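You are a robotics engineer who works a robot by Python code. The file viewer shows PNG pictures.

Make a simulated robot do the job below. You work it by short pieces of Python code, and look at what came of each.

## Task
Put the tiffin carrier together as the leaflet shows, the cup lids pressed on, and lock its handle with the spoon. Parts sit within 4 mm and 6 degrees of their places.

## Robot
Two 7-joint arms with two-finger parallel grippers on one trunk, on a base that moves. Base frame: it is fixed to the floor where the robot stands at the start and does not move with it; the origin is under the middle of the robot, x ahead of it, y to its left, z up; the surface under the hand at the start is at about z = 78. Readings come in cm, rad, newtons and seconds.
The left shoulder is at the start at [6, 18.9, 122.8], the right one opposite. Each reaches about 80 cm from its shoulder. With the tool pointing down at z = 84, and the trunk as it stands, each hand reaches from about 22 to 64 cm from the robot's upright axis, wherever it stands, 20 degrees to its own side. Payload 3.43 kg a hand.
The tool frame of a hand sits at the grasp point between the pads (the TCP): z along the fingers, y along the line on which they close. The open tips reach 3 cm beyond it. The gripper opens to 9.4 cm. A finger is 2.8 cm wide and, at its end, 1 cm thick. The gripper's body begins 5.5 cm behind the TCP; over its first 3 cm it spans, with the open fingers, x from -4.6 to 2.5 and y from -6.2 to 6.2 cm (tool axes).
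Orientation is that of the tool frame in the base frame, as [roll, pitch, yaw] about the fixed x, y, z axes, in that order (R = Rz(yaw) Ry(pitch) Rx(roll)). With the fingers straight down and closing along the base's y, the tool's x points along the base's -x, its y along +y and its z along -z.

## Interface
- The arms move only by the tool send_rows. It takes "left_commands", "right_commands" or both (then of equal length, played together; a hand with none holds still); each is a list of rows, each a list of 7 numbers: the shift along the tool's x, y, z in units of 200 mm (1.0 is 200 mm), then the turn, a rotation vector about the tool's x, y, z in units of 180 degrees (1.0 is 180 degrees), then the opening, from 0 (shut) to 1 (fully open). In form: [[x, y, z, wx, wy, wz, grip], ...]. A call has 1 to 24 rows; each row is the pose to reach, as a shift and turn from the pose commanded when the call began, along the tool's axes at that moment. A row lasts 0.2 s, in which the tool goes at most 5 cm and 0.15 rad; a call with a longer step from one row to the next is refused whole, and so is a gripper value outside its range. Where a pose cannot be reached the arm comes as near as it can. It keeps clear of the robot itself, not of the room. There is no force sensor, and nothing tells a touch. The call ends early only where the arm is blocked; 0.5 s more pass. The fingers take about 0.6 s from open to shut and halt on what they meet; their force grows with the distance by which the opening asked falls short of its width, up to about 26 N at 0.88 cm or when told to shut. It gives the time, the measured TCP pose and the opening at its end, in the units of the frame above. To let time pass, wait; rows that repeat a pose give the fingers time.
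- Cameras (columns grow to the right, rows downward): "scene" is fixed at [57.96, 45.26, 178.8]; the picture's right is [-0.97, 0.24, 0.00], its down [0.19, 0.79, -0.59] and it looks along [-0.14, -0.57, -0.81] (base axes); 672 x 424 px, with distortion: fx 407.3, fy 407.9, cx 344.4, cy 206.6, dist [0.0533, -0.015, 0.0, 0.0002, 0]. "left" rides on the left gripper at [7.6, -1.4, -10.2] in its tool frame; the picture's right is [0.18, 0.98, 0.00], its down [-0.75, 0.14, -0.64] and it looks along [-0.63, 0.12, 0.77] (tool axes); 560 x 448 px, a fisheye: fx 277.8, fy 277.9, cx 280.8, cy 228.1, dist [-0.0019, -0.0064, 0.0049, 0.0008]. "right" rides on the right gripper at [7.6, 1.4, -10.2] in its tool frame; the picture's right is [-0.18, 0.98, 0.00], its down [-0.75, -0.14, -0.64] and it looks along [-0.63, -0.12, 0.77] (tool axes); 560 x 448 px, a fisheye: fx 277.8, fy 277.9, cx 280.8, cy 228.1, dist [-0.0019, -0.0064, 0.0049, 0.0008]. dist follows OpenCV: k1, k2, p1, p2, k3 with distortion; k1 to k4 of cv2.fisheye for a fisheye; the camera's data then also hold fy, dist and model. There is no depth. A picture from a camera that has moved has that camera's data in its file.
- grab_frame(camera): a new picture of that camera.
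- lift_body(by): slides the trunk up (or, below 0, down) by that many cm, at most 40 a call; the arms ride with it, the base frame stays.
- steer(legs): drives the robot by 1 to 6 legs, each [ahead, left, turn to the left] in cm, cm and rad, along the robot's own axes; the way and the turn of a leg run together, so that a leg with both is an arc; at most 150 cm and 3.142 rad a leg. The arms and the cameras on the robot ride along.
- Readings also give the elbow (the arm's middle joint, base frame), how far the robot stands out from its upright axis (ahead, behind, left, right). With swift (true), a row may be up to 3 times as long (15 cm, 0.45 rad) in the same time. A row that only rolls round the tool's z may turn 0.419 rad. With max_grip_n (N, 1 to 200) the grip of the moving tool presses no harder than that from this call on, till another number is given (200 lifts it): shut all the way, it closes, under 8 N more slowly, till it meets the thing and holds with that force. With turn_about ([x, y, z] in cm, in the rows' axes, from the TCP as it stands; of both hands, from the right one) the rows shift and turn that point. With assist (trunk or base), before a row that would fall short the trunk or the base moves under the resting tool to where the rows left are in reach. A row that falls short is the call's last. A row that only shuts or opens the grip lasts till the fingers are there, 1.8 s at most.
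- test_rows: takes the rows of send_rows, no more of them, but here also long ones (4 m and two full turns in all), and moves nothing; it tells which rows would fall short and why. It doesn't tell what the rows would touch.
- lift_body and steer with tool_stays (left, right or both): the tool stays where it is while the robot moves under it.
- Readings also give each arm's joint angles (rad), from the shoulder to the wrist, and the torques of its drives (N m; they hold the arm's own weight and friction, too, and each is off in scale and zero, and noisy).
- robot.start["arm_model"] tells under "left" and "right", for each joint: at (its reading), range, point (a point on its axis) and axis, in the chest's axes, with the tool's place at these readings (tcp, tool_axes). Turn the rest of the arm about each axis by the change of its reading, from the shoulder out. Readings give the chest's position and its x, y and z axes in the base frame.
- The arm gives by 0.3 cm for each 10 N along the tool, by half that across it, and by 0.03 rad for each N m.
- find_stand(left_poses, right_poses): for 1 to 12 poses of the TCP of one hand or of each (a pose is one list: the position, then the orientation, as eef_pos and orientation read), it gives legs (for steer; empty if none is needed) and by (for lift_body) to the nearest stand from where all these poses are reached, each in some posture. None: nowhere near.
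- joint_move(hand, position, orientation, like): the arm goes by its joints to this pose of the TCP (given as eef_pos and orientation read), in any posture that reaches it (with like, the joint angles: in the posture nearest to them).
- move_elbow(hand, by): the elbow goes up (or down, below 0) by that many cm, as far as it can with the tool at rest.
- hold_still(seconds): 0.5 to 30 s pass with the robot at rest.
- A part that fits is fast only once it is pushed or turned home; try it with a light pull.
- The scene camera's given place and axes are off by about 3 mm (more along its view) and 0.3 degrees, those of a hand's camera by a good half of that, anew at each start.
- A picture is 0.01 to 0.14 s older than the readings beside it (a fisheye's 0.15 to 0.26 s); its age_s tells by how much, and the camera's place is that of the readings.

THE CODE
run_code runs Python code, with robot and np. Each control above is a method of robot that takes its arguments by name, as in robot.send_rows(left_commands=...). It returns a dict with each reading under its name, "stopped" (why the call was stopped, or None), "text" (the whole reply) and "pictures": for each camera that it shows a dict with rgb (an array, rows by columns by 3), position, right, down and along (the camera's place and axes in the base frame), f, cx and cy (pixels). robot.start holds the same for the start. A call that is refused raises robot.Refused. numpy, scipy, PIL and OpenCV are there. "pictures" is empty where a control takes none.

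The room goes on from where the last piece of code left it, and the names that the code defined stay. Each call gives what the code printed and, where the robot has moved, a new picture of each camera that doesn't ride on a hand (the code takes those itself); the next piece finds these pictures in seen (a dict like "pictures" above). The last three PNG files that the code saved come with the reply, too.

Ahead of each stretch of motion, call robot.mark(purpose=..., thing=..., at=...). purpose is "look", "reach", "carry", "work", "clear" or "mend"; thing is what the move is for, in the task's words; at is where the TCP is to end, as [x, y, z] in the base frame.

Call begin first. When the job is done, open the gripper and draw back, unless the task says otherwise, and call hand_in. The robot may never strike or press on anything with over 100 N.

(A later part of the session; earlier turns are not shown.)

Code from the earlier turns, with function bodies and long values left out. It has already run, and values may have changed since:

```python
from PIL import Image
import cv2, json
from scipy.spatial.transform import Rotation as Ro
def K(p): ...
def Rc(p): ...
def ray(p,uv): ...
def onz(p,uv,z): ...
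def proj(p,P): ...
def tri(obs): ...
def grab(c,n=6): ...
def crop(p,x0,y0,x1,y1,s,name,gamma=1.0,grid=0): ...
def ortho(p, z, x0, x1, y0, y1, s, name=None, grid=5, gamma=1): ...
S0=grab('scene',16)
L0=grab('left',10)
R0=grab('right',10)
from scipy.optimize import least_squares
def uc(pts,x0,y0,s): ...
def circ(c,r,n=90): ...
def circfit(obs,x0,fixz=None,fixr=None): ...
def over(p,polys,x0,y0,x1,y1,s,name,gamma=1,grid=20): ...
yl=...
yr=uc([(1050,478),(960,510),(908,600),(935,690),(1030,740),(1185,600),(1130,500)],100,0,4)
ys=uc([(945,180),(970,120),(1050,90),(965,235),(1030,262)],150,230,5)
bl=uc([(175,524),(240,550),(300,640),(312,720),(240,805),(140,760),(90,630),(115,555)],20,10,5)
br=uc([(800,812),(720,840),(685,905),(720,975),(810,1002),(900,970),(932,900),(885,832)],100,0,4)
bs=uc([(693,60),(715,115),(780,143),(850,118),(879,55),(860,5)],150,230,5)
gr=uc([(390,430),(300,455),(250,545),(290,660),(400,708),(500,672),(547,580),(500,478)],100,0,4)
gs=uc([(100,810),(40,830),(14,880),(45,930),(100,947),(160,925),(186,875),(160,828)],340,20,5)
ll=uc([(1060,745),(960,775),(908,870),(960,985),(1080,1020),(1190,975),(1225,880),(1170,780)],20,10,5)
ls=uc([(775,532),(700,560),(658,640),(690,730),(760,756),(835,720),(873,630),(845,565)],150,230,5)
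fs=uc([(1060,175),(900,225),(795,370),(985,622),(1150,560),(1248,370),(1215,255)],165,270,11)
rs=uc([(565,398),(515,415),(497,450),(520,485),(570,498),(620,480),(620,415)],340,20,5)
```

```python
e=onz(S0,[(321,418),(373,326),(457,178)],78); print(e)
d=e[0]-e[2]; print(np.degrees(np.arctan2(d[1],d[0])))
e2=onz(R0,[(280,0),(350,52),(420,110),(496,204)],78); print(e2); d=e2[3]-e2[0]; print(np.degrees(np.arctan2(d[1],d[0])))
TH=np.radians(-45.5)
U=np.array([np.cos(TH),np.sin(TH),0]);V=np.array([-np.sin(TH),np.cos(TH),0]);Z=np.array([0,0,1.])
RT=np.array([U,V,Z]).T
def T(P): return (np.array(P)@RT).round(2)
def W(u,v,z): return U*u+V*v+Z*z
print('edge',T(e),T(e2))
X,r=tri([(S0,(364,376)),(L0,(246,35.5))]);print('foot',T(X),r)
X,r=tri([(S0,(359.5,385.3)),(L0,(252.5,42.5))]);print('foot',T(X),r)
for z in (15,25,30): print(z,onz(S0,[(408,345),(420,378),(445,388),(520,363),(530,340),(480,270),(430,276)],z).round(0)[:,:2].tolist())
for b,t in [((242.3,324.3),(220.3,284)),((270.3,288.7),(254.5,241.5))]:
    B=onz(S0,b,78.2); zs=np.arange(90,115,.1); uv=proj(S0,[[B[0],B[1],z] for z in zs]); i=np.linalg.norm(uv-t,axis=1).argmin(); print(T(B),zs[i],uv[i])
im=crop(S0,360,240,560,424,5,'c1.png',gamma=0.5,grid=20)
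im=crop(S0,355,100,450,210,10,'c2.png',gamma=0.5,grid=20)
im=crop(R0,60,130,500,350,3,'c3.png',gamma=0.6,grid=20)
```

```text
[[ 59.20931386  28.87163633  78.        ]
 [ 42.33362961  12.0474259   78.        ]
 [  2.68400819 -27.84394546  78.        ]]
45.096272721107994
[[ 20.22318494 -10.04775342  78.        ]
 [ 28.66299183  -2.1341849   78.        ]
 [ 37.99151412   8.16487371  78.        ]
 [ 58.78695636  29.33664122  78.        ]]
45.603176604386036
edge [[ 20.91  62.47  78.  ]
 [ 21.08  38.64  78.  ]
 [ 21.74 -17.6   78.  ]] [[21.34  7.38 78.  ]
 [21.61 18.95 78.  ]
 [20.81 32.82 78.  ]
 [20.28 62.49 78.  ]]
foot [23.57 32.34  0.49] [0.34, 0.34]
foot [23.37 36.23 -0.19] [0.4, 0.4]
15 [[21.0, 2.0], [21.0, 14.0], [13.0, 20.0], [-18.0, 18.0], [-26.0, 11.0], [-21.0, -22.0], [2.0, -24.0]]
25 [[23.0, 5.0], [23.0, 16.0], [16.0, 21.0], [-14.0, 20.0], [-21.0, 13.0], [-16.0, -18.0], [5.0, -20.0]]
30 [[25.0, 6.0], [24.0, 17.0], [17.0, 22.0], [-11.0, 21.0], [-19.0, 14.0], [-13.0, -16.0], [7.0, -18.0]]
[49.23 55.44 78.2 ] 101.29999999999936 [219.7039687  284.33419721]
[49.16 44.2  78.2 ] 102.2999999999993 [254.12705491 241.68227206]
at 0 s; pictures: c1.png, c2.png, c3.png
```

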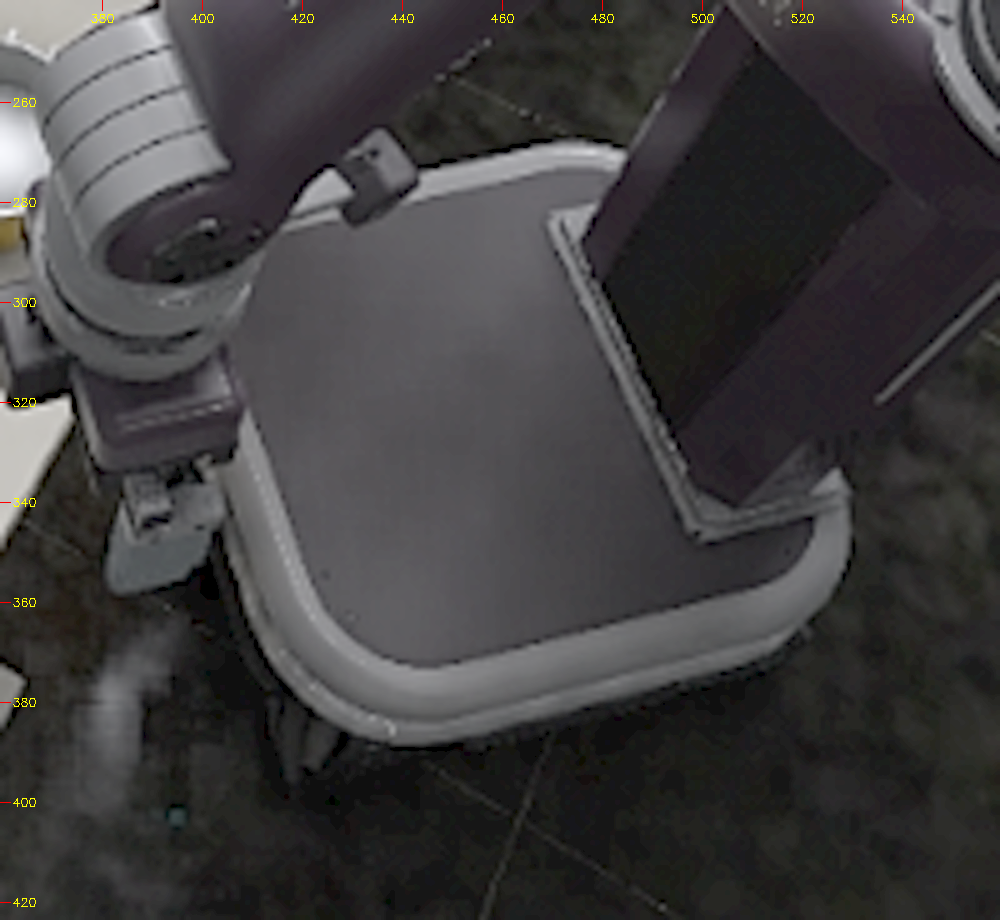

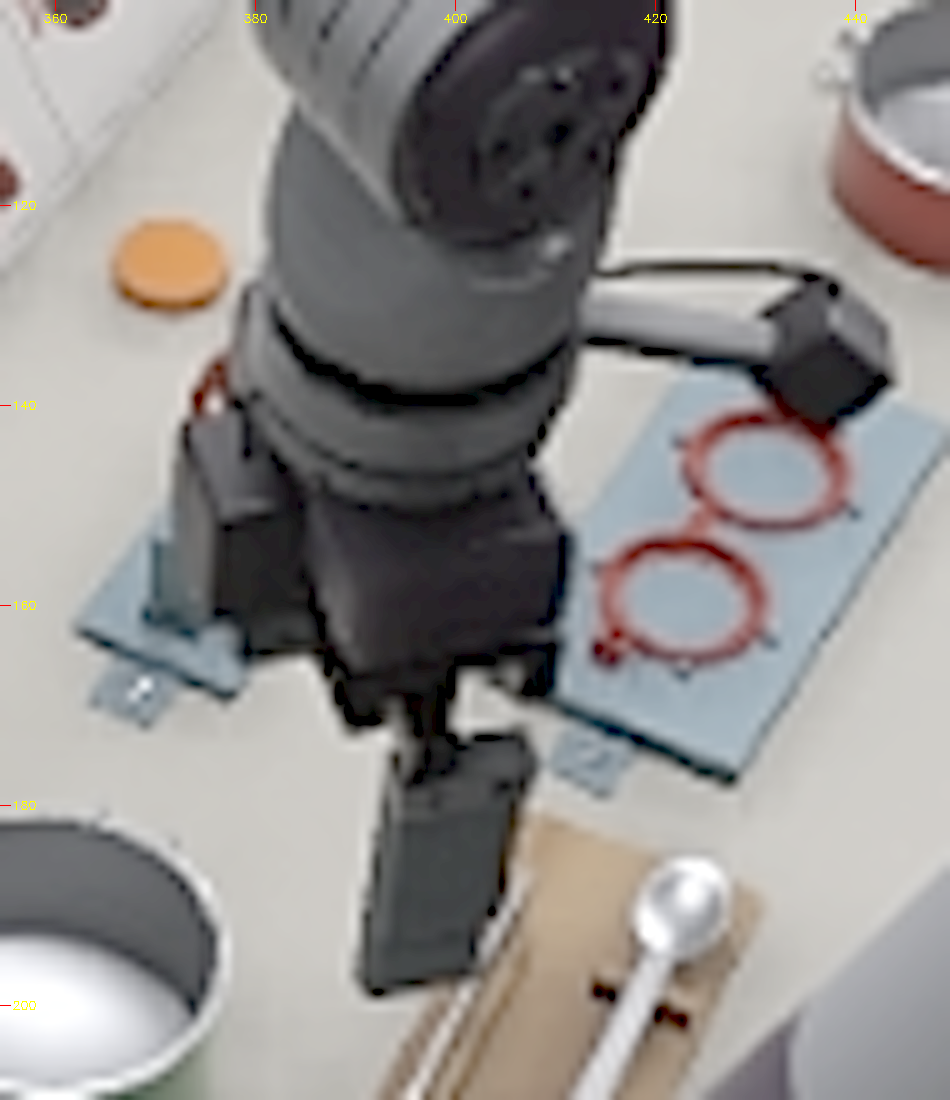

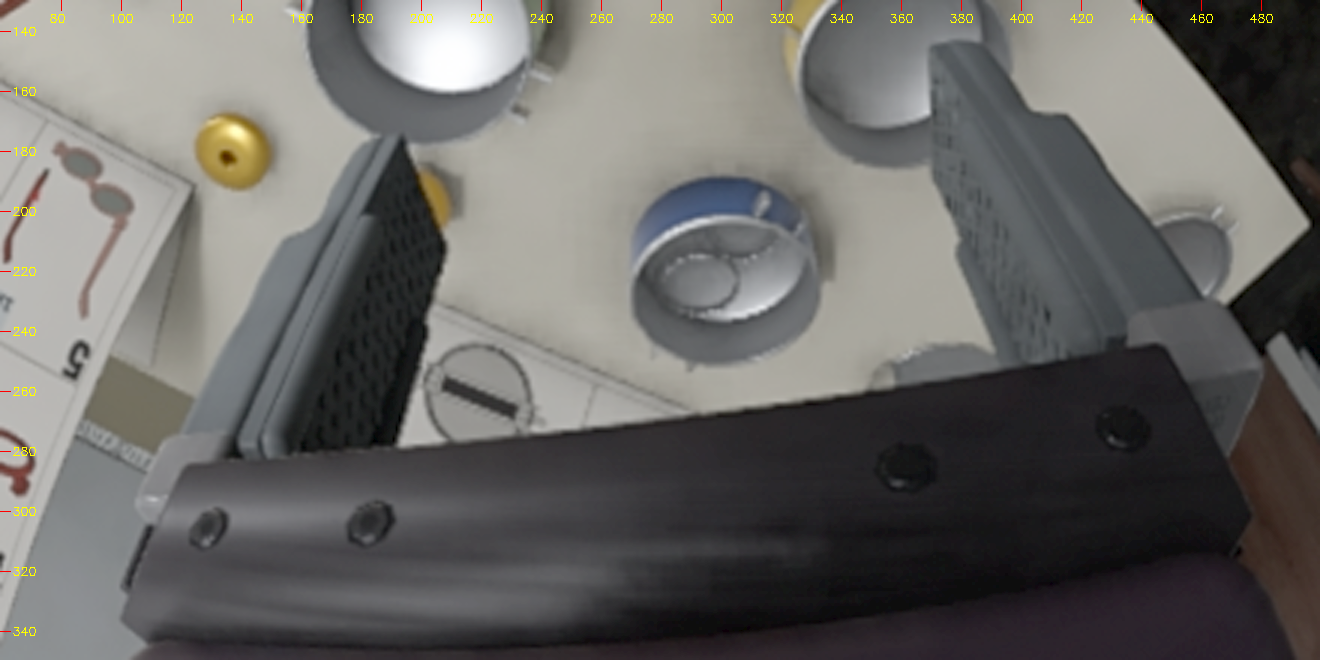

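```python
AM=robot.start['arm_model']
def fk(h,q):
    m=AM[h]; R=np.eye(3); t=np.zeros(3); pts=[]
    for i in range(7):
        a=np.array(m['axis'][i]);a/=np.linalg.norm(a); p=np.array(m['point'][i]); pts.append(R@p+t)
        Ri=Ro.from_rotvec(a*(q[i]-m['at'][i])).as_matrix()
        t=R@(p-Ri@p)+t; R=R@Ri
    return R@np.array(m['tcp'])+t, R@np.array(m['tool_axes']).T, pts
def ik(h,P,Rw,stand,q0=None):
    # stand: u0,v0,heading offset(deg), chest z
    Rb=Ro.from_euler('z',TH+np.radians(stand[2])).as_matrix(); o=W(stand[0],stand[1],stand[3])
    p=Rb.T@(P-o); R=Rb.T@Rw; rg=np.array(AM[h]['range'])
    def f(q):
        a,b,_=fk(h,q); return np.r_[a-p,30*Ro.from_matrix(b.T@R).as_rotvec()]
    best=None
    for j7 in ([0,-2,2] if q0 is None else [q0[6]]):
        q=np.array(AM[h]['at'] if q0 is None else q0,float); q[6]=j7
        s=least_squares(f,np.clip(q,rg[:,0]+.05,rg[:,1]-.05),bounds=(rg[:,0]+.03,rg[:,1]-.03),max_nfev=60)
        if best is None or s.cost<best.cost-1e-4: best=s
        if best.cost<1e-4: break
    return best.x.round(2),round(float(np.sqrt(2*best.cost)),2)
def down(a):
    # a: deg, direction of tool y measured from V (ccw); a=0: closing along v, camera toward robot
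    return Ro.from_euler('z',TH+np.radians(a)).as_matrix()@np.diag([-1.,1,-1])
for zc in (122.8,130,136):
  for st in [(-3,45,0,zc),(-3,50,0,zc)]:
    print(st,[ (n,ik(h,W(*p),down(a),st)[1]) for n,h,p,a in [('Rrim','right',(44.2,49.8,111),90),('Lrim','left',(44.2,49.8,111),-90),('Rlow','right',(44.2,49.8,85),90),('Rc','right',(49.2,49.8,108),90),('Lc','left',(49.2,49.8,110),90),('Lh','left',(64,57,85),0),('Rg','right',(38,8,85),0),('Ly','left',(32,32,84),0),('Rs','right',(27,-4,83),90)]])
def forks(c,r,obs):
    out=[]
    for p,uv in obs:
        P=onz(p,uv,c[2]); out.append(T(P-np.array(c))[:2].tolist()+[round(float(np.degrees(np.arctan2(*T(P-np.array(c))[1::-1]))),1)])
    return out
print('green',T([36.04,-23.76,0]),forks([36.04,-23.76,84.0],5,[(R0,uc([p],100,0,4)[0]) for p in [(248,468),(224,533),(575,622),(543,680)]]))
print('yellow',T([42.09,-2.77,0]),forks([42.09,-2.77,82.6],5,[(L0,uc([p],20,10,5)[0]) for p in [(305,126),(262,195),(594,386),(544,453)]]))
print('blue',T([53.8,-12.8,0]),forks([53.8,-12.8,82.5],5,[(L0,uc([p],20,10,5)[0]) for p in [(236,505),(290,548),(128,772),(174,808)]]))
print('lid',T([60.7,15.9,0]),forks([60.7,15.9,78.9],5,[(S0,uc([p],150,230,5)[0]) for p in [(674,555),(647,600),(883,686),(857,733)]]))
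print('red',T([-5.54,-53.64,0]),'frame',T([69.86,-.35,0]))
```

```text
(-3, 45, 0, 122.8) [('Rrim', 0.25), ('Lrim', 0.0), ('Rlow', 0.0), ('Rc', 1.19), ('Lc', 0.19), ('Lh', 4.24), ('Rg', 0.0), ('Ly', 0.0), ('Rs', 0.0)]
(-3, 50, 0, 122.8) [('Rrim', 0.0), ('Lrim', 0.0), ('Rlow', 0.0), ('Rc', 0.18), ('Lc', 0.95), ('Lh', 4.8), ('Rg', 0.0), ('Ly', 0.0), ('Rs', 0.0)]
(-3, 45, 0, 130) [('Rrim', 0.0), ('Lrim', 0.0), ('Rlow', 0.0), ('Rc', 0.0), ('Lc', 0.0), ('Lh', 5.84), ('Rg', 0.0), ('Ly', 0.0), ('Rs', 0.0)]
(-3, 50, 0, 130) [('Rrim', 0.09), ('Lrim', 0.0), ('Rlow', 0.0), ('Rc', 0.0), ('Lc', 0.0), ('Lh', 6.44), ('Rg', 0.0), ('Ly', 0.0), ('Rs', 0.06)]
(-3, 45, 0, 136) [('Rrim', 0.39), ('Lrim', 0.0), ('Rlow', 0.01), ('Rc', 0.0), ('Lc', 0.0), ('Lh', 8.03), ('Rg', 0.0), ('Ly', 0.0), ('Rs', 0.02)]
(-3, 50, 0, 136) [('Rrim', 0.57), ('Lrim', 0.0), ('Rlow', 0.0), ('Rc', 0.0), ('Lc', 0.0), ('Lh', 8.62), ('Rg', 0.0), ('Ly', 0.0), ('Rs', 0.0)]
green [42.21  9.05  0.  ] [[-0.79, -5.93, -97.6], [1.72, -5.77, -73.4], [-1.68, 5.97, 105.7], [0.76, 6.18, 83.0]]
yellow [31.48 28.08  0.  ] [[-0.43, -6.03, -94.1], [1.93, -5.86, -71.8], [-1.79, 5.87, 107.0], [0.61, 6.13, 84.3]]
blue [46.84 29.4   0.  ] [[-5.65, -1.98, -160.7], [-6.11, 0.41, 176.2], [6.37, -0.44, -4.0], [5.87, 1.88, 17.8]]
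lid [31.2  54.44  0.  ] [[6.39, -1.08, -9.6], [6.22, 1.31, 11.9], [-5.59, -1.31, -166.8], [-5.69, 1.04, 169.6]]
red [ 34.38 -41.55   0.  ] frame [49.22 49.58  0.  ]
at 0 s; pictures: none, as the robot has not moved
```

```python
ST=robot.start
def upd(r):
    global ST
    ST=r
    if r['stopped']: print('STOPPED',r['stopped'])
    return r
def pose(h):
    return np.array(ST[h+'_eef_pos'],float),Ro.from_euler('xyz',ST[h+'_orientation']).as_matrix()
def show(h):
    p,R=pose(h); Rt=RT.T@R
    print(h,'uvz',T(p),'a',round(np.degrees(np.arctan2(-Rt[0,1],Rt[1,1])),2),'z-axis',Rt[:,2].round(3),'gap',ST[h+'_finger_gap'],'q',ST[h+'_joint angles'])
def base():
    x,y,h=ST['robot x, y, heading']; print('base',T([x,y,0])[:2],round(np.degrees(h-TH),2),'chest',T(ST['chest position']))
def leg(u,v,hd,frm=None):
    x,y,h=ST['robot x, y, heading'] if frm is None else frm
    t=W(u,v,0)[:2]-[x,y]; th=TH+np.radians(hd)-h
    d=Ro.from_euler('z',-h-th/2).as_matrix()[:2,:2]@t
    if abs(th)>1e-4: d=d*(th/2)/np.sin(th/2)
    return [float(d[0]),float(d[1]),float(th)]
robot.mark(purpose='reach',thing='green tin',at=W(37.2,8.7,84.6).tolist())
upd(robot.lift_body(by=6))
l=leg(-3,18,0);print(l)
upd(robot.steer(legs=[l])); base(); show('left'); show('right')
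L1=grab('left');R1=grab('right');S1=grab('scene',10)
crop(L1,0,0,560,448,2,'c1.png',grid=40);crop(R1,0,0,560,448,2,'c2.png',grid=40)
```

```text
[4.275500661671134, 18.605627152295227, -0.7931248096574199]
base [-3.35 17.93] 0.29 chest [ -2.92  18.24 128.74]
left uvz [ 41.66  39.07 111.62] a 0.2 z-axis [-0.002  0.    -1.   ] gap 9.39 q [0.047, 0.419, 0.36, 1.738, 0.0, 0.625, -0.047]
right uvz [ 29.71   5.82 112.51] a 0.14 z-axis [-0.003  0.002 -1.   ] gap 9.37 q [-0.241, 0.131, 0.403, 2.185, 0.0, 0.422, 0.241]
at 4 s; pictures: scene, c1.png, c2.png
```

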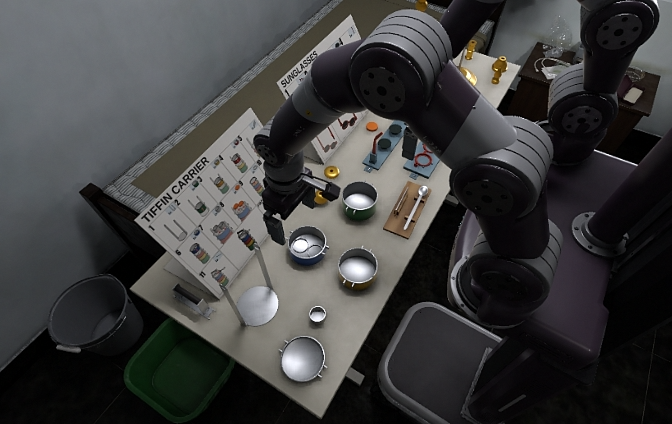

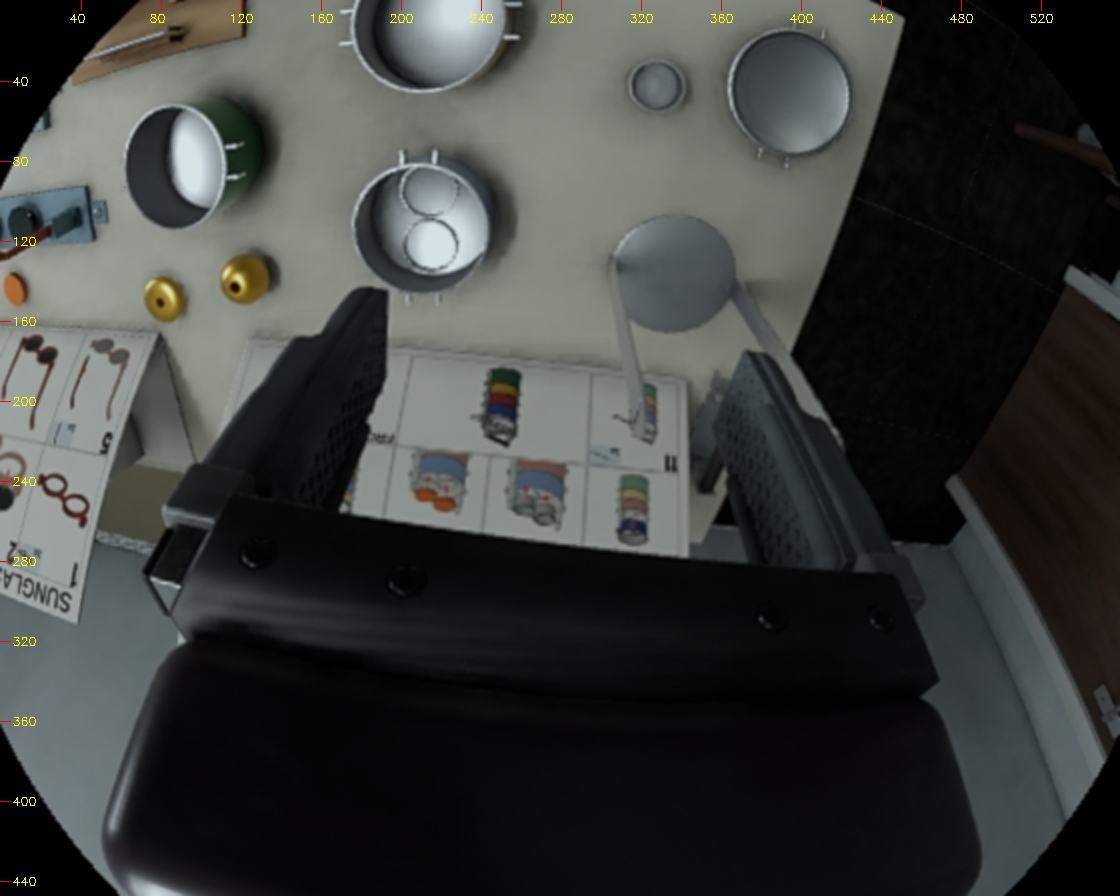

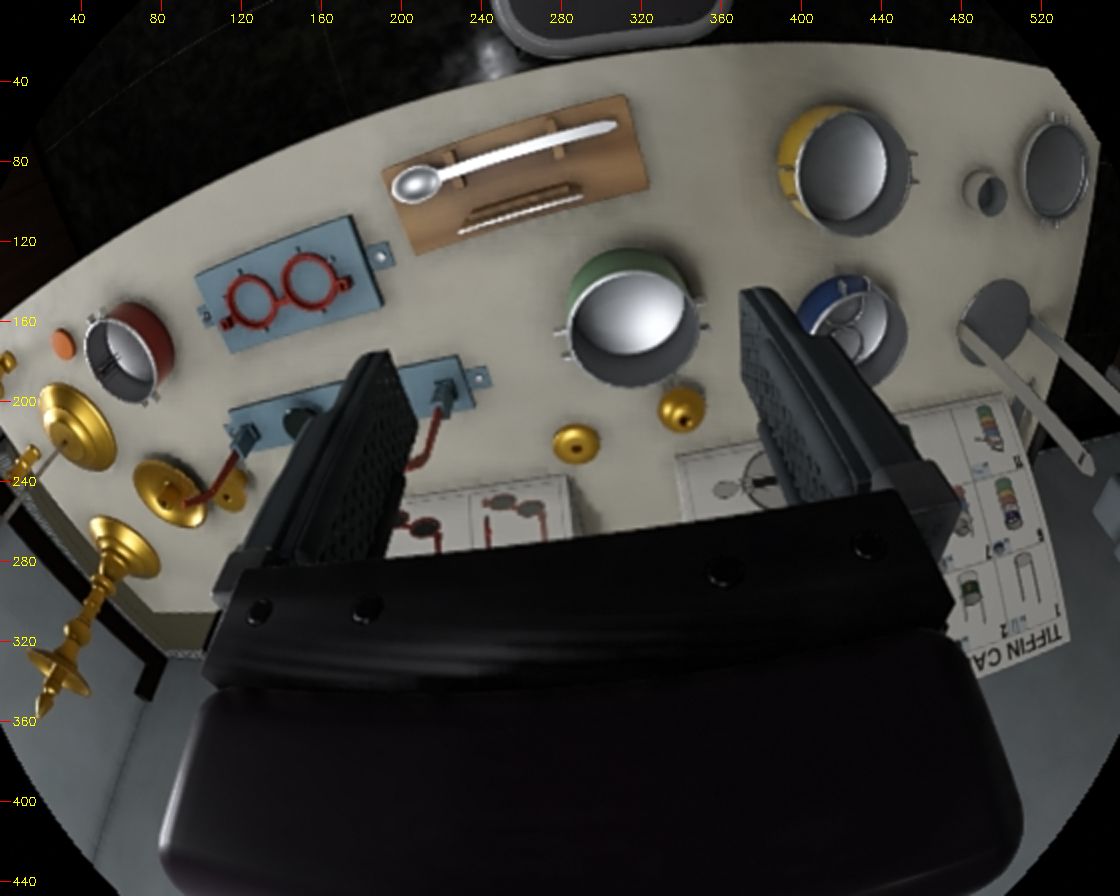

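```python
crop(L1,160,10,440,290,5,'c1.png',grid=20)
crop(R1,440,120,560,290,7,'c2.png',grid=20)
im=crop(L1,190,170,360,285,8,'c3.png'); Image.fromarray(im[::-1,::-1]).save('c3.png')
```

```text
at 4 s; pictures: c1.png, c2.png, c3.png
```

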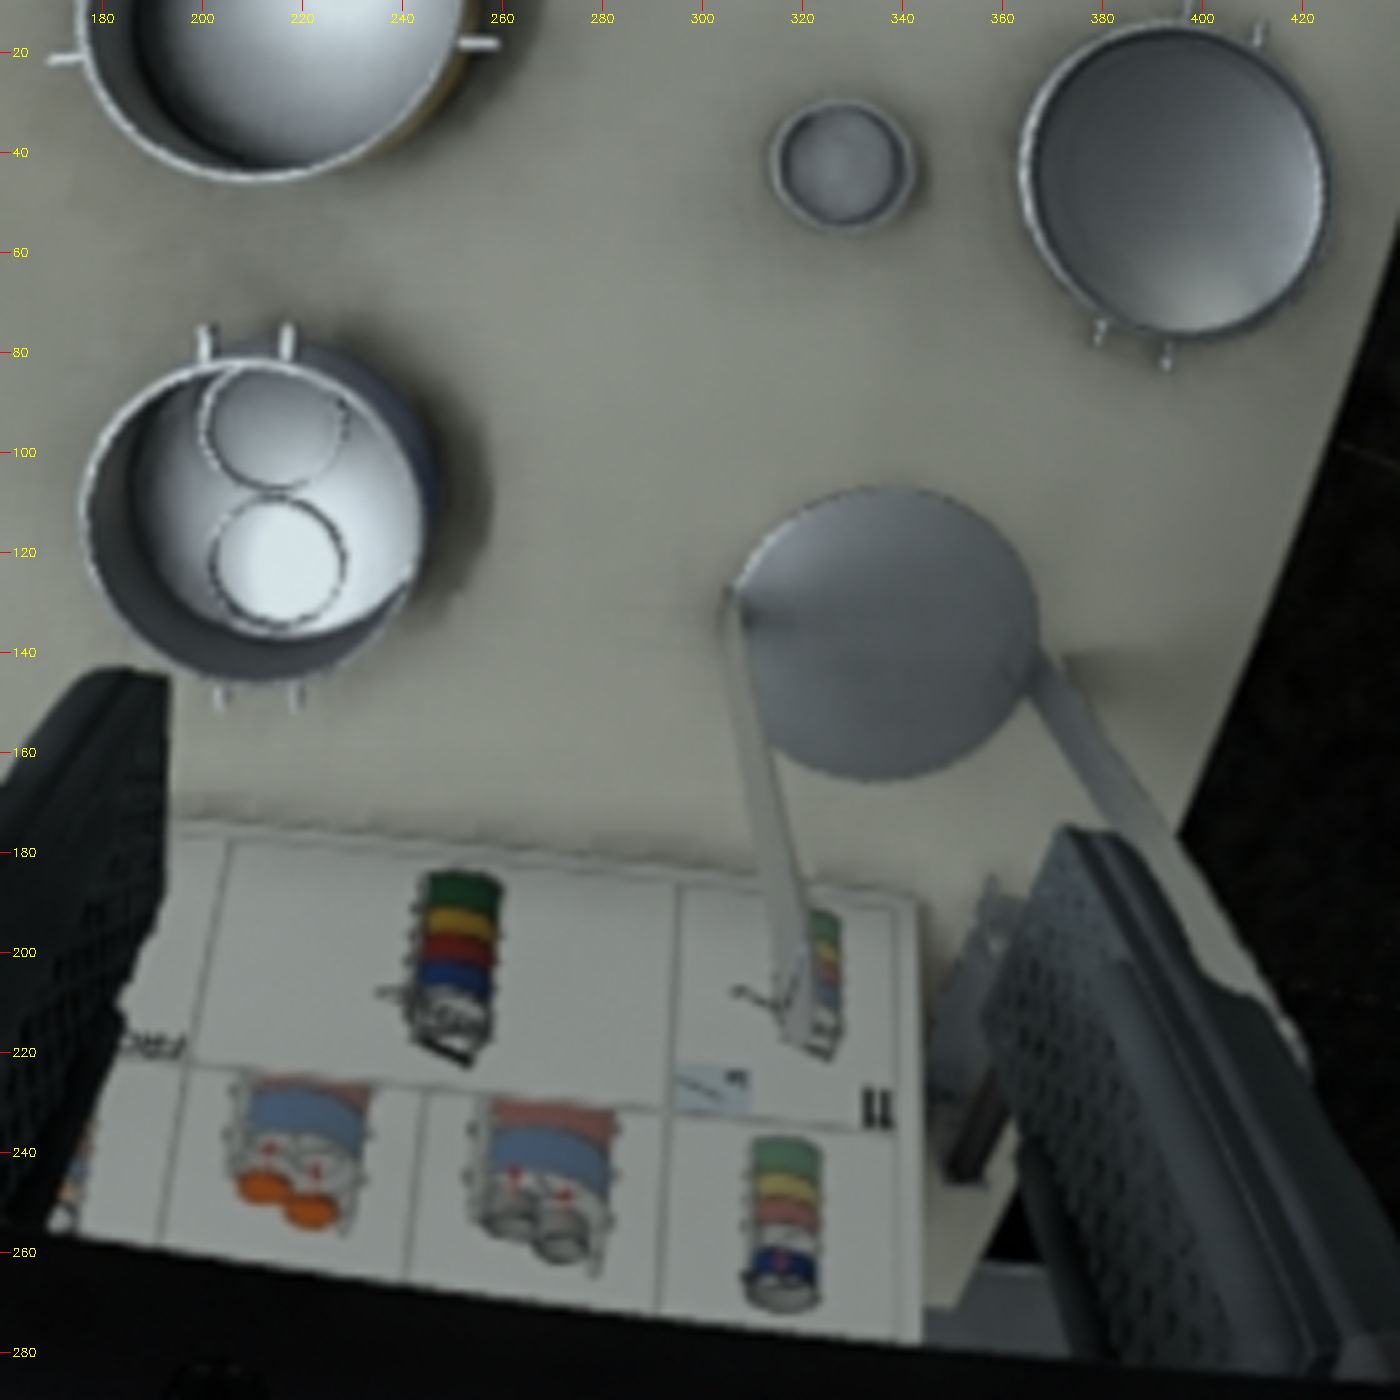

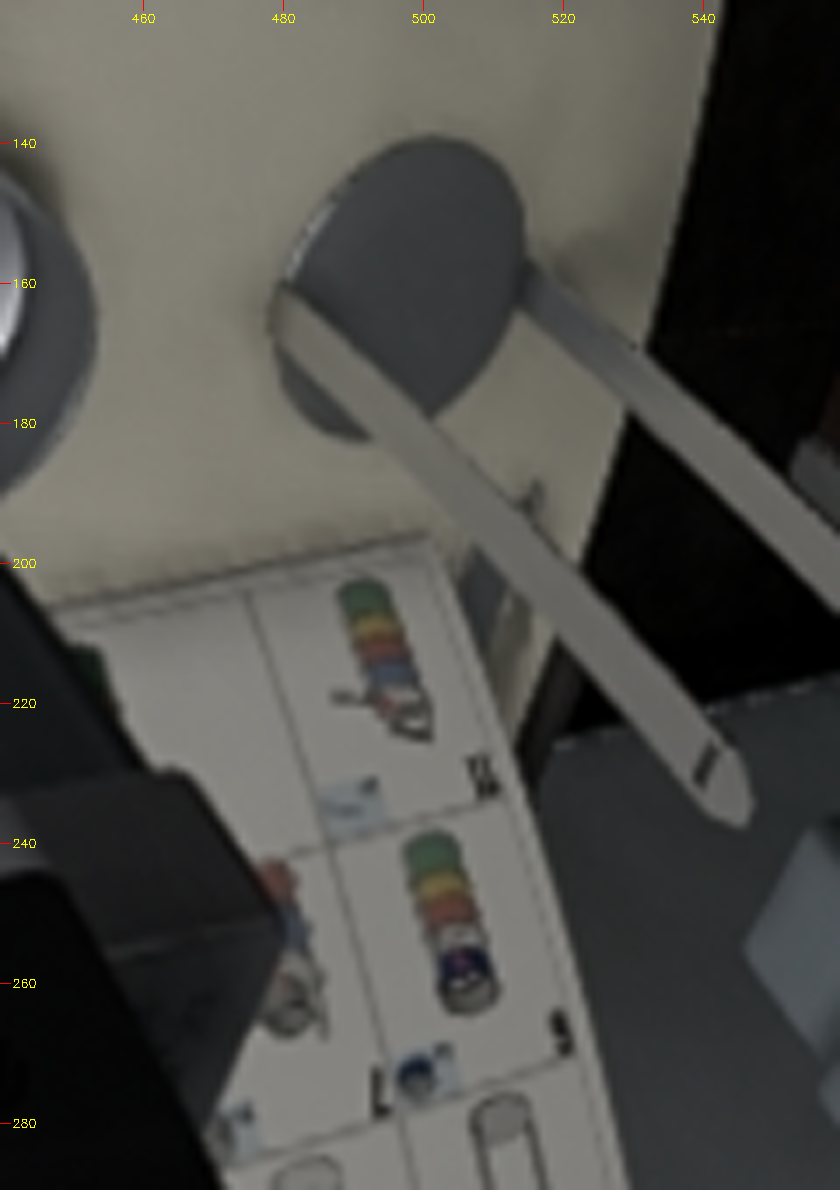

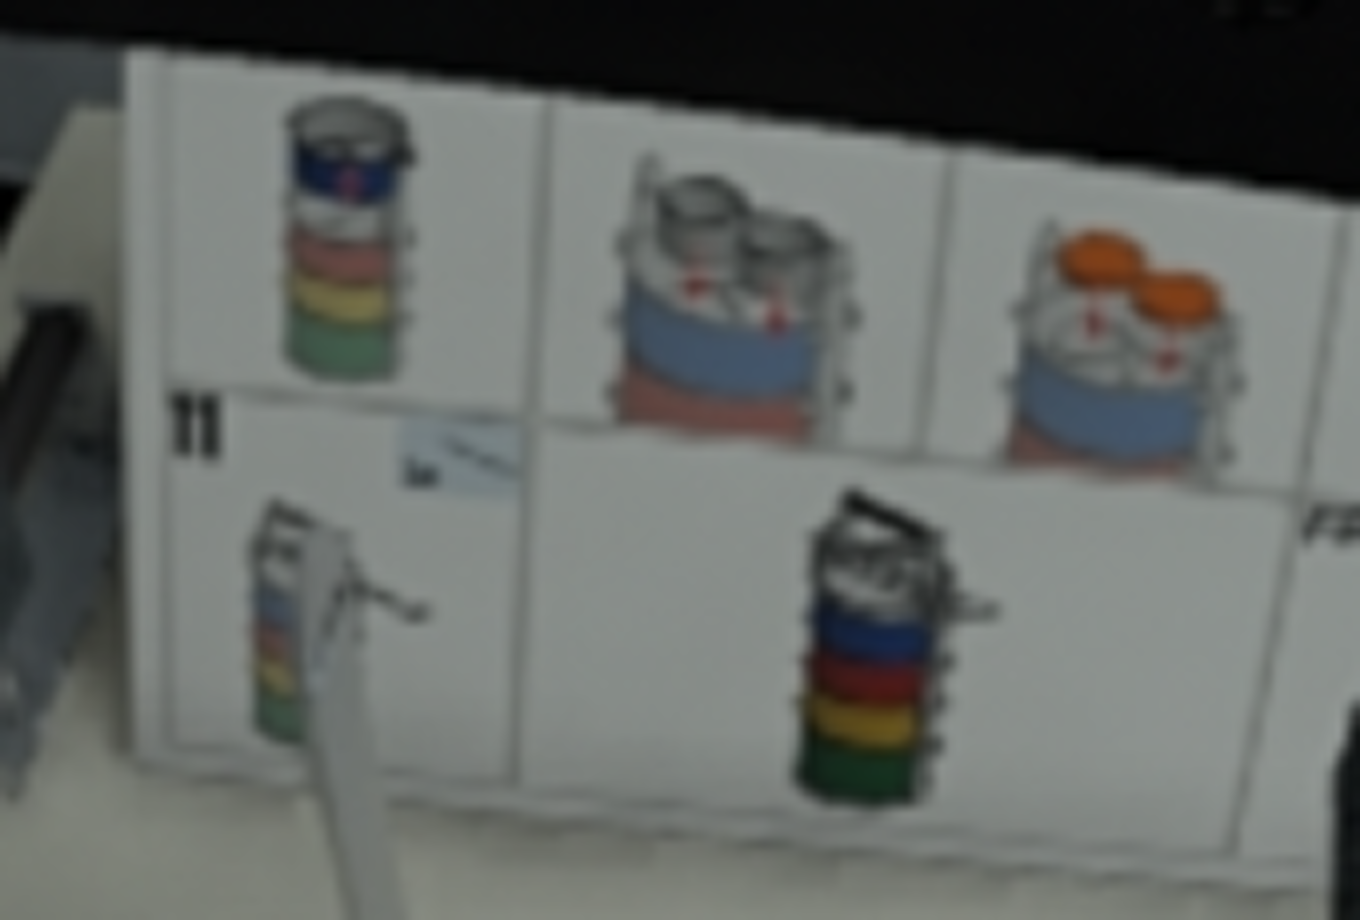

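```python
from scipy.ndimage import map_coordinates, gaussian_filter1d
def gray(p):
    if 'g' not in p: p['g']=p['rgb'].astype(float).mean(2)
    return p['g']
def snap(p,P,mode='ridge',w=2.5,thr=2.0,img=None,sg=0.7):
    uv=proj(p,P); t=np.gradient(uv,axis=0); t/=np.linalg.norm(t,axis=1)[:,None]; n=np.c_[-t[:,1],t[:,0]]
    s=np.arange(-w-3,w+3.01,.1); g=gray(p) if img is None else img; out=[]
    for q,nn,tt in zip(uv,n,t):
        if not(3<q[0]<g.shape[1]-4 and 3<q[1]<g.shape[0]-4): continue
        pr=np.mean([map_coordinates(g,[q[1]+s*nn[1]+k*tt[1],q[0]+s*nn[0]+k*tt[0]],order=1,mode='nearest') for k in(-1,0,1)],0)
        if mode=='ridge': r=-gaussian_filter1d(pr,sg*10,order=2)*100
        elif mode=='valley': r=gaussian_filter1d(pr,sg*10,order=2)*100
        else: r=np.abs(gaussian_filter1d(pr,sg*10,order=1))*10
        r=r[30:-30]; i=r.argmax()
        if r[i]>thr and 0<i<len(r)-1: out.append(q+s[30+i]*nn)
    return np.array(out).reshape(-1,2)
def cres(p,uv,c,r):
    # residual (px-like) of points against a level circle
    P=onz(p,uv,c[2]).reshape(-1,3); d=P[:,:2]-c[:2]; a=np.arctan2(d[:,1],d[:,0])
    f=lambda a: proj(p,np.c_[c[0]+r*np.cos(a),c[1]+r*np.sin(a),np.full(len(a),c[2])])
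    q=f(a); t=f(a+.01)-q; t/=np.linalg.norm(t,axis=1)[:,None]
    e=uv-q; return t[:,0]*e[:,1]-t[:,1]*e[:,0]
def adj(p,d):
    q=dict(p); R=Rc(p); q['position']=np.array(p['position'])+R@d[:3]
    R2=R@Ro.from_rotvec(d[3:]).as_matrix(); q['right'],q['down'],q['along']=R2.T; return q
VW={'S0':S0,'S1':S1,'L0':L0,'R0':R0,'L1':L1,'R1':R1}
C0={'green':([36.04,-23.76,84.41],4.97,'ridge',['S0','R0','L1','R1']),
'yellow':([42.09,-2.77,82.89],5.0,'ridge',['S1','L0','R0','L1','R1']),
'blue':([53.8,-12.8,82.8],4.98,'ridge',['S0','L0','R0','L1']),
'lid':([60.7,15.9,79.1],5.05,'ridge',['S0','L0','L1']),
'base':([69.86,-.35,78.3],5.4,'edge',['S0','L1','R1'])}
cupuv=uc([(845,102),(790,125),(775,165),(795,212),(845,232),(895,205),(912,165),(890,118)],160,10,5)
cs=uc([(838,381),(797,420),(835,463),(878,420)],150,230,5)
x,e=circfit([(L1,cupuv),(S0,cs)],[55.5,7,81,2]); print('cup',x,T(x[:3]),e)
C0['cup']=(list(x[:3]),x[3],'ridge',['S0','L1'])
OB={}
for k,(c,r,m,vs) in C0.items():
    for v in vs:
        uv=snap(VW[v],circ(c,r,48),m,2.5,2.5); OB[k,v]=uv
names=list(C0); hv=['L0','R0','L1','R1']
def cams(x):
    m={'S':x[0:6],'L':x[6:12],'R':x[12:18]}; out={}
    for v in VW:
        d=m[v[0]].copy()
        if v in hv: i=18+6*hv.index(v); d=d+x[i:i+6]
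        out[v]=adj(VW[v],d)
    return out
n0=18+6*len(hv)
pri=np.r_[[.3,.3,.5],[.005]*3,([.17]*3+[.003]*3)*2,([.05]*3+[.0015]*3)*len(hv)]
def f(x):
    cm=cams(x); out=[x[:n0]/pri]
    for (k,v),uv in OB.items():
        i=n0+4*names.index(k); e=cres(cm[v],uv,x[i:i+3],x[i+3]); out.append(np.sign(e)*np.sqrt(np.log1p((e/.4)**2))*.6)
    return np.concatenate(out)
x0=np.r_[np.zeros(n0),np.concatenate([np.r_[C0[k][0],C0[k][1]] for k in names])]
s=least_squares(f,x0,x_scale=np.r_[pri,np.full(4*len(names),.1)]); x=s.x
print(x[:18].reshape(3,6).round(4)); cm=cams(x)
for k in names:
    i=n0+4*names.index(k); print(k,T(x[i:i+3]),x[i+3].round(2),[(v,len(uv),np.median(np.abs(cres(cm[v],uv,x[i:i+3],x[i+3]))).round(2)) for (kk,v),uv in OB.items() if kk==k])
MT={'scene':x[0:6].copy(),'left':x[6:12].copy(),'right':x[12:18].copy()}
tp=[(cm['R1'],uc([(742,822)],440,120,7)[0]),(cm['L1'],uc([(800,1050)],160,10,5)[0]),(cm['S0'],(254.5,241.5))]
X,e=tri(tp);print('tip',T(X),e); X,e=tri(tp[:2]);print('tip',T(X),e)
X,e=tri([(cm['R1'],uc([(706,764)],440,120,7)[0]),(cm['L1'],uc([(795,975)],160,10,5)[0])]);print('slot',T(X),e)
over(cm['L1'],[circ(x[n0+4*i:n0+4*i+3],x[n0+4*i+3]) for i in range(len(names))],40,0,440,230,3,'c1.png')
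```

```text
cup [55.1   7.01 81.31  1.93] [33.62 44.21 81.31] 0.77
[[ 0.1205  0.02    0.1892 -0.0031 -0.     -0.0056]
 [-0.0774  0.0908  0.079   0.0004  0.0026  0.0012]
 [ 0.0101  0.1101  0.061   0.0008 -0.0017  0.0011]]
green [42.44  9.13 84.4 ] 5.1 [('S0', 43, np.float64(0.15)), ('R0', 47, np.float64(0.27)), ('L1', 48, np.float64(0.08)), ('R1', 41, np.float64(0.19))]
yellow [31.64 28.16 82.77] 5.08 [('S1', 48, np.float64(0.09)), ('L0', 46, np.float64(0.07)), ('R0', 40, np.float64(0.32)), ('L1', 27, np.float64(0.2)), ('R1', 37, np.float64(0.55))]
blue [47.15 29.44 82.71] 5.12 [('S0', 38, np.float64(0.13)), ('L0', 47, np.float64(0.27)), ('R0', 46, np.float64(0.47)), ('L1', 47, np.float64(0.22))]
lid [31.   54.39 79.19] 4.97 [('S0', 48, np.float64(0.25)), ('L0', 36, np.float64(0.77)), ('L1', 32, np.float64(0.77))]
base [48.88 49.8  78.27] 5.39 [('S0', 46, np.float64(0.31)), ('L1', 28, np.float64(0.49)), ('R1', 28, np.float64(0.36))]
cup [33.67 44.23 81.  ] 1.9 [('S0', 48, np.float64(0.16)), ('L1', 48, np.float64(0.13))]
tip [ 49.12  44.12 101.3 ] [0.13, 0.13, 0.12]
tip [ 49.29  44.34 101.07] [0.06, 0.06]
slot [48.85 44.26 99.38] [0.05, 0.05]
at 4 s; pictures: c1.png
```

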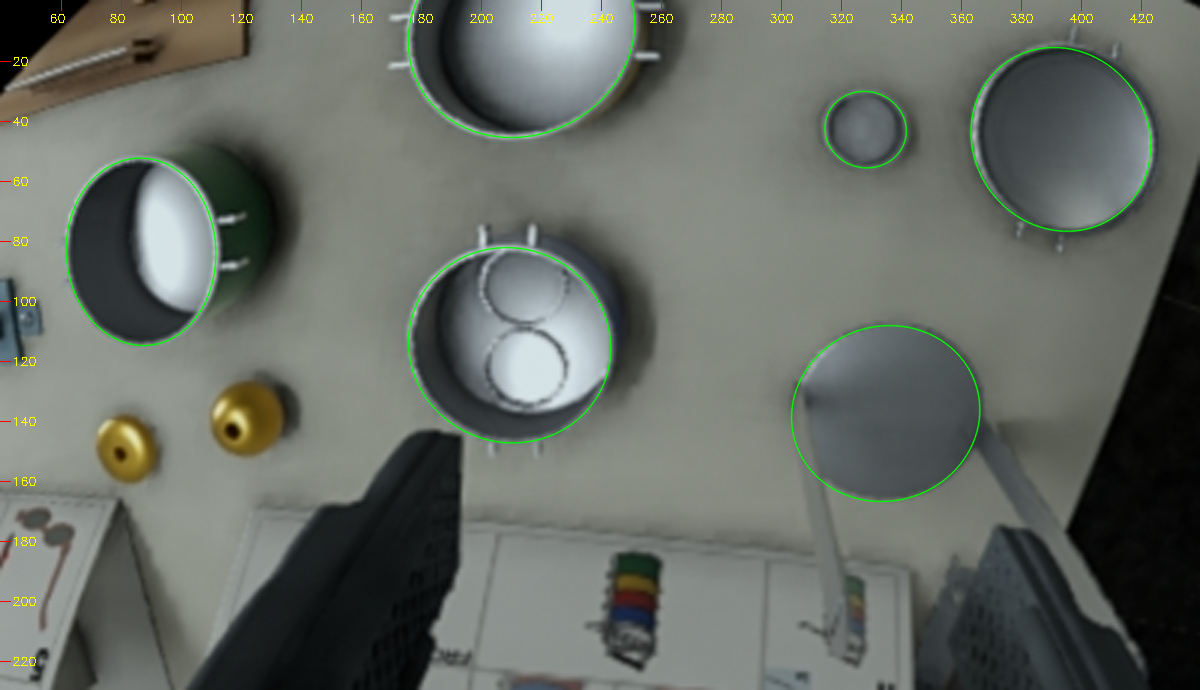

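```python
from scipy.spatial.transform import Slerp
CMD={};GR={'left':1.0,'right':1.0}
def yawof(R): Rt=RT.T@R; return np.degrees(np.arctan2(-Rt[0,1],Rt[1,1]))
def sync(h,level=True):
    p,R=pose(h); CMD[h]=[p,down(yawof(R)) if level else R]
sync('left');sync('right')
def dense(h,wps,rr=4):
    P=[CMD[h][0]]+[np.array(w[0],float) for w in wps]; Rs=[CMD[h][1]]; G=[GR[h]]
    for w in wps:
        Rs.append(Rs[-1] if w[1] is None else w[1]); G.append(G[-1] if w[2] is None else w[2])
    n=len(P)-1; P=np.array(P); sl=Slerp(np.arange(n+1),Ro.from_matrix(Rs))
    s=np.linspace(0,n,200*n+1); X=np.array([np.interp(s,np.arange(n+1),P[:,i]) for i in range(3)]).T
    L=np.linalg.norm(np.diff(P,axis=0),axis=1)
    for i in range(1,n):
        r=wps[i-1][3] if len(wps[i-1])>3 else rr
        if r<=0 or L[i-1]<1e-6 or L[i]<1e-6: continue
        a=min(r/L[i-1],.5); b=min(r/L[i],.5); A=P[i]+(P[i-1]-P[i])*a; B=P[i]+(P[i+1]-P[i])*b
        m=(s>i-a)&(s<i+b); t=np.where(s[m]<i,.5*(s[m]-i+a)/a,.5+.5*(s[m]-i)/b)[:,None]
        X[m]=(1-t)**2*A+2*t*(1-t)*P[i]+t*t*B
    return X,sl(s),np.interp(s,np.arange(n+1),G)
def cost(D,v,w=0.135):
    X,R,G=D; return np.r_[0,np.cumsum(np.maximum(np.maximum(np.linalg.norm(np.diff(X,axis=0),axis=1)/v,(R[:-1].inv()*R[1:]).magnitude()/w),np.abs(np.diff(G))/.35)+1e-7)]
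def prof(c):
    n=int(np.ceil(c+1.0)) if c>1 else 2
    w=np.minimum(1,np.minimum(np.arange(1,n+1),np.arange(n,0,-1))*.5); return n,w
def plan(paths,v=4.5,rr=4):
    D={h:dense(h,w,rr) for h,w in paths.items()}; C={h:cost(D[h],v) for h in D}
    n,w=prof(max(c[-1] for c in C.values())); f=np.cumsum(w)/w.sum(); out={}
    for h in D:
        X,R,G=D[h]; s=np.interp(f*C[h][-1],C[h],np.arange(len(X))); ar=np.arange(len(X))
        Rs=Slerp(ar,R)(np.clip(s,0,len(X)-1)).as_matrix()
        out[h]=[(np.array([np.interp(k,ar,X[:,i]) for i in range(3)]),Rs[j],float(np.interp(k,ar,G))) for j,k in enumerate(s)]
    return out,n
def rowsof(h,seq):
    p0,R0=CMD[h]
    return [[*(R0.T@(p-p0)/20).tolist(),*(Ro.from_matrix(R0.T@R).as_rotvec()/np.pi).tolist(),float(np.clip(g,0,1))] for p,R,g in seq]
def go(left=None,right=None,v=4.5,rr=4,test=False,**kw):
    paths={h:w for h,w in (('left',left),('right',right)) if w}
    out,n=plan(paths,v,rr)
    if test:
        idx=np.unique(np.linspace(0,n-1,min(n,24)).round().astype(int))
        r=robot.test_rows(**{h+'_commands':rowsof(h,[out[h][i] for i in idx]) for h in out}); print(n,r['text'][:700]); return
    k=int(np.ceil(n/24)); cuts=np.linspace(0,n,k+1).round().astype(int)
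    for a,b in zip(cuts[:-1],cuts[1:]):
        r=upd(robot.send_rows(**{h+'_commands':rowsof(h,out[h][a:b]) for h in out},**kw))
        for h in out: CMD[h]=list(out[h][b-1][:2]); GR[h]=out[h][b-1][2]
        if r['stopped']: print(r['text'][:600]); break
    for h in out:
        show(h); p,R=pose(h); print('   meas-cmd',T(p-CMD[h][0]),(RT.T@Ro.from_matrix(R@CMD[h][1].T).as_rotvec()).round(4))
    return r
def grip(h,g,**kw):
    r=upd(robot.send_rows(**{h+'_commands':[[0,0,0,0,0,0,g]]},**kw)); GR[h]=g; show(h); return r
def cam(c,n=6): 
    p=grab(c,n); return adj(p,MT[c])
def rim(c,ang,r=5.1):
    return np.array(c[:2])+r*np.array([np.cos(np.radians(ang)),np.sin(np.radians(ang))])
g=rim((42.44,9.13),184.4)
Lp=[(W(38,20,107),down(65),.6),(W(*g,92.5),down(94.4),.35)]
Rp=[(W(30,-20,110),down(0),1.0)]
go(Lp,Rp,test=True)
robot.mark(purpose='reach',thing='green tin',at=W(*g,84.8).tolist())
go(Lp,Rp,rr=8)
L2=cam('left')
over(L2,[circ(W(42.44,9.13,84.4),5.1),[W(*g,84.4)]],0,0,560,330,2,'c1.png')
```

```text
14 every row is in reach
left uvz [37.33  8.62 92.37] a 94.35 z-axis [-0.007 -0.001 -1.   ] gap 3.35 q [-0.691, 1.03, 0.396, 1.271, 0.009, 0.447, 2.328]
   meas-cmd [-0.03 -0.12 -0.13] [-0.0005  0.0066 -0.0009]
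right uvz [ 30.01 -19.83 110.  ] a 0.14 z-axis [-0.003  0.002 -1.   ] gap 9.37 q [0.62, 0.316, 0.403, 1.976, -0.002, 0.447, -0.618]
   meas-cmd [0.01 0.17 0.  ] [0.0016 0.003  0.0025]
at 8 s; pictures: scene, c1.png
```

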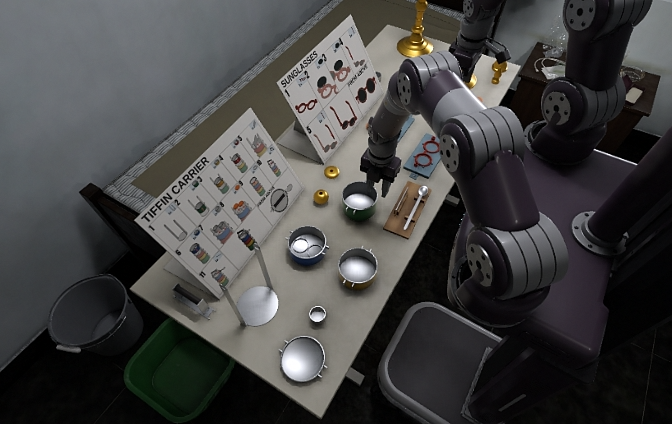

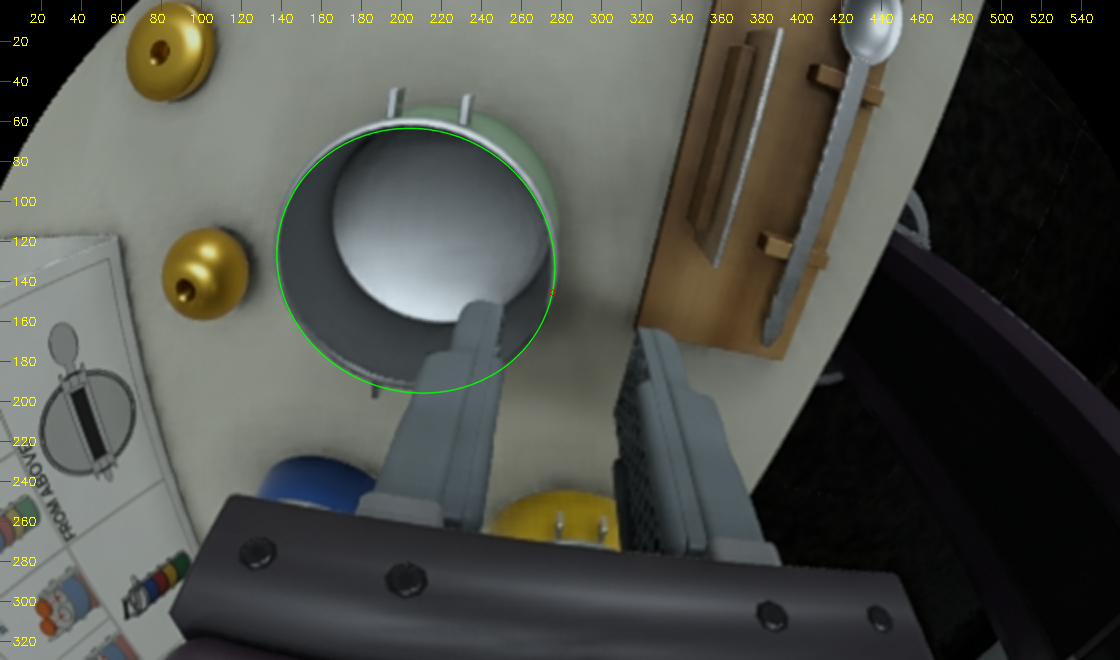

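```python
def fitc(p,c,r,mode='ridge',ws=(6,3,1.5),free='xy',n=90,mask=None,thr=2.5):
    c=np.array(c,float)
    for w in ws:
        P=circ(c,r,n)
        uv=snap(p,P,mode,w,thr)
        if mask is not None: uv=uv[mask(uv)]
        def g(x):
            cc=c.copy(); cc[:2]=x[:2]; rr=r
            if 'z' in free: cc[2]=x[2]
            if 'r' in free: rr=x[3]
            return cres(p,uv,cc,rr)
        s=least_squares(g,np.r_[c,r],loss='cauchy',f_scale=max(.4,w/4))
        c[:2]=s.x[:2]
        if 'z' in free:c[2]=s.x[2]
        if 'r' in free:r=s.x[3]
    return c,r,uv,round(float(np.median(np.abs(s.fun))),2)
c,r,uv,e=fitc(L2,W(42.44,9.13,84.4),5.1,free='xyz'); print(T(c),r,len(uv),e)
c,r,uv,e=fitc(L2,W(42.44,9.13,84.4),5.1,free='xyr'); print(T(c),r,len(uv),e)
VW['L2']=adj(L2,-MT['left']); OB['green','L2']=uv; hv.append('L2')
CE={k:x[n0+4*i:n0+4*i+4].copy() for i,k in enumerate(names)}
PT={'beadA':[('L2',(92.3,144.5)),('L1',(117,143)),('R1',(341.3,210.3)),('S0',(322.3,194))],
    'beadB':[('L2',(79.8,25)),('L1',(79.5,150.7)),('R1',(287.5,223.5)),('R0',(135.3,181.5)),('S0',(332,171.3))]}
def BA(resnap=True):
    global MT,CM
    n0=18+6*len(hv); pri=np.r_[[.3,.3,.5],[.005]*3,([.17]*3+[.003]*3)*2,([.05]*3+[.0015]*3)*len(hv)]
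    def f(x):
        cm=cams(x); out=[x[:n0]/pri]
        for (k,v),uv in OB.items():
            i=n0+4*names.index(k); e=cres(cm[v],uv,x[i:i+3],x[i+3]); out.append(np.sign(e)*np.sqrt(np.log1p((e/.4)**2))*.6)
        return np.concatenate(out)
    x0=np.r_[MT['scene'],MT['left'],MT['right'],np.zeros(n0-18),np.concatenate([CE[k] for k in names])]
    x=least_squares(f,x0,x_scale=np.r_[pri,np.full(4*len(names),.1)],max_nfev=40).x
    CM=cams(x); MT={'scene':x[0:6].copy(),'left':x[6:12].copy(),'right':x[12:18].copy()}
    print(x[:18].reshape(3,6).round(4))
    for k in names:
        i=n0+4*names.index(k); CE[k]=x[i:i+4].copy()
        print(k,T(x[i:i+3]),x[i+3].round(2),[(v,len(uv),float(np.median(np.abs(cres(CM[v],uv,x[i:i+3],x[i+3]))).round(2))) for (kk,v),uv in OB.items() if kk==k])
BA()
for (k,v) in list(OB): OB[k,v]=snap(CM[v],circ(CE[k][:3],CE[k][3],48),'edge' if k=='base' else 'ridge',1.5,2.5)
BA()
L2=cam('left')
over(L2,[circ(CE['green'][:3],CE['green'][3])],125,30,300,215,6,'c1.png',grid=10)
crop(L2,310,0,470,190,6,'c2.png',grid=10)
```

```text
[42.45  8.91 84.68] 5.1 75 0.33
[42.51  9.03 84.4 ] 5.180650330228205 75 0.33
[[ 9.370e-02  3.130e-02  2.272e-01 -2.100e-03  2.000e-04 -5.000e-03]
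 [-1.120e-01  1.522e-01  1.962e-01  2.500e-03  8.000e-04  1.200e-03]
 [-1.030e-02  1.408e-01  1.500e-02  1.000e-04 -3.100e-03  8.000e-04]]
green [42.49  9.06 84.48] 5.11 [('S0', 43, 0.12), ('R0', 47, 0.35), ('L1', 48, 0.11), ('R1', 41, 0.18), ('L2', 75, 0.4)]
yellow [31.71 28.09 82.8 ] 5.08 [('S1', 48, 0.07), ('L0', 46, 0.08), ('R0', 40, 0.33), ('L1', 27, 0.16), ('R1', 37, 0.54)]
blue [47.19 29.35 82.74] 5.11 [('S0', 38, 0.13), ('L0', 47, 0.31), ('R0', 46, 0.54), ('L1', 47, 0.2)]
lid [31.1  54.3  79.15] 4.97 [('S0', 48, 0.26), ('L0', 36, 0.71), ('L1', 32, 0.79)]
base [48.94 49.69 78.3 ] 5.38 [('S0', 46, 0.28), ('L1', 28, 0.45), ('R1', 28, 0.3)]
cup [33.75 44.14 80.99] 1.9 [('S0', 48, 0.16), ('L1', 48, 0.12)]
[[-2.500e-03  1.033e-01  2.861e-01 -1.800e-03  8.000e-04 -6.200e-03]
 [-1.148e-01  1.151e-01  1.813e-01  5.000e-04  8.000e-04  1.600e-03]
 [-6.890e-02  1.545e-01 -1.510e-02 -1.000e-04 -1.700e-03  1.500e-03]]
green [42.51  9.08 84.46] 5.12 [('S0', 48, 0.12), ('R0', 45, 0.29), ('L1', 48, 0.13), ('R1', 43, 0.22), ('L2', 39, 0.4)]
yellow [31.72 28.11 82.76] 5.08 [('S1', 48, 0.09), ('L0', 47, 0.07), ('R0', 28, 0.16), ('L1', 28, 0.1), ('R1', 27, 0.2)]
blue [47.23 29.37 82.71] 5.11 [('S0', 48, 0.14), ('L0', 47, 0.28), ('R0', 33, 0.28), ('L1', 48, 0.17)]
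lid [31.   54.34 79.13] 4.92 [('S0', 46, 0.31), ('L0', 29, 0.55), ('L1', 38, 0.44)]
base [48.82 49.81 78.36] 5.39 [('S0', 40, 0.42), ('L1', 31, 0.24), ('R1', 41, 0.14)]
cup [33.78 44.17 80.89] 1.91 [('S0', 48, 0.17), ('L1', 48, 0.08)]
at 8 s; pictures: c1.png, c2.png
```

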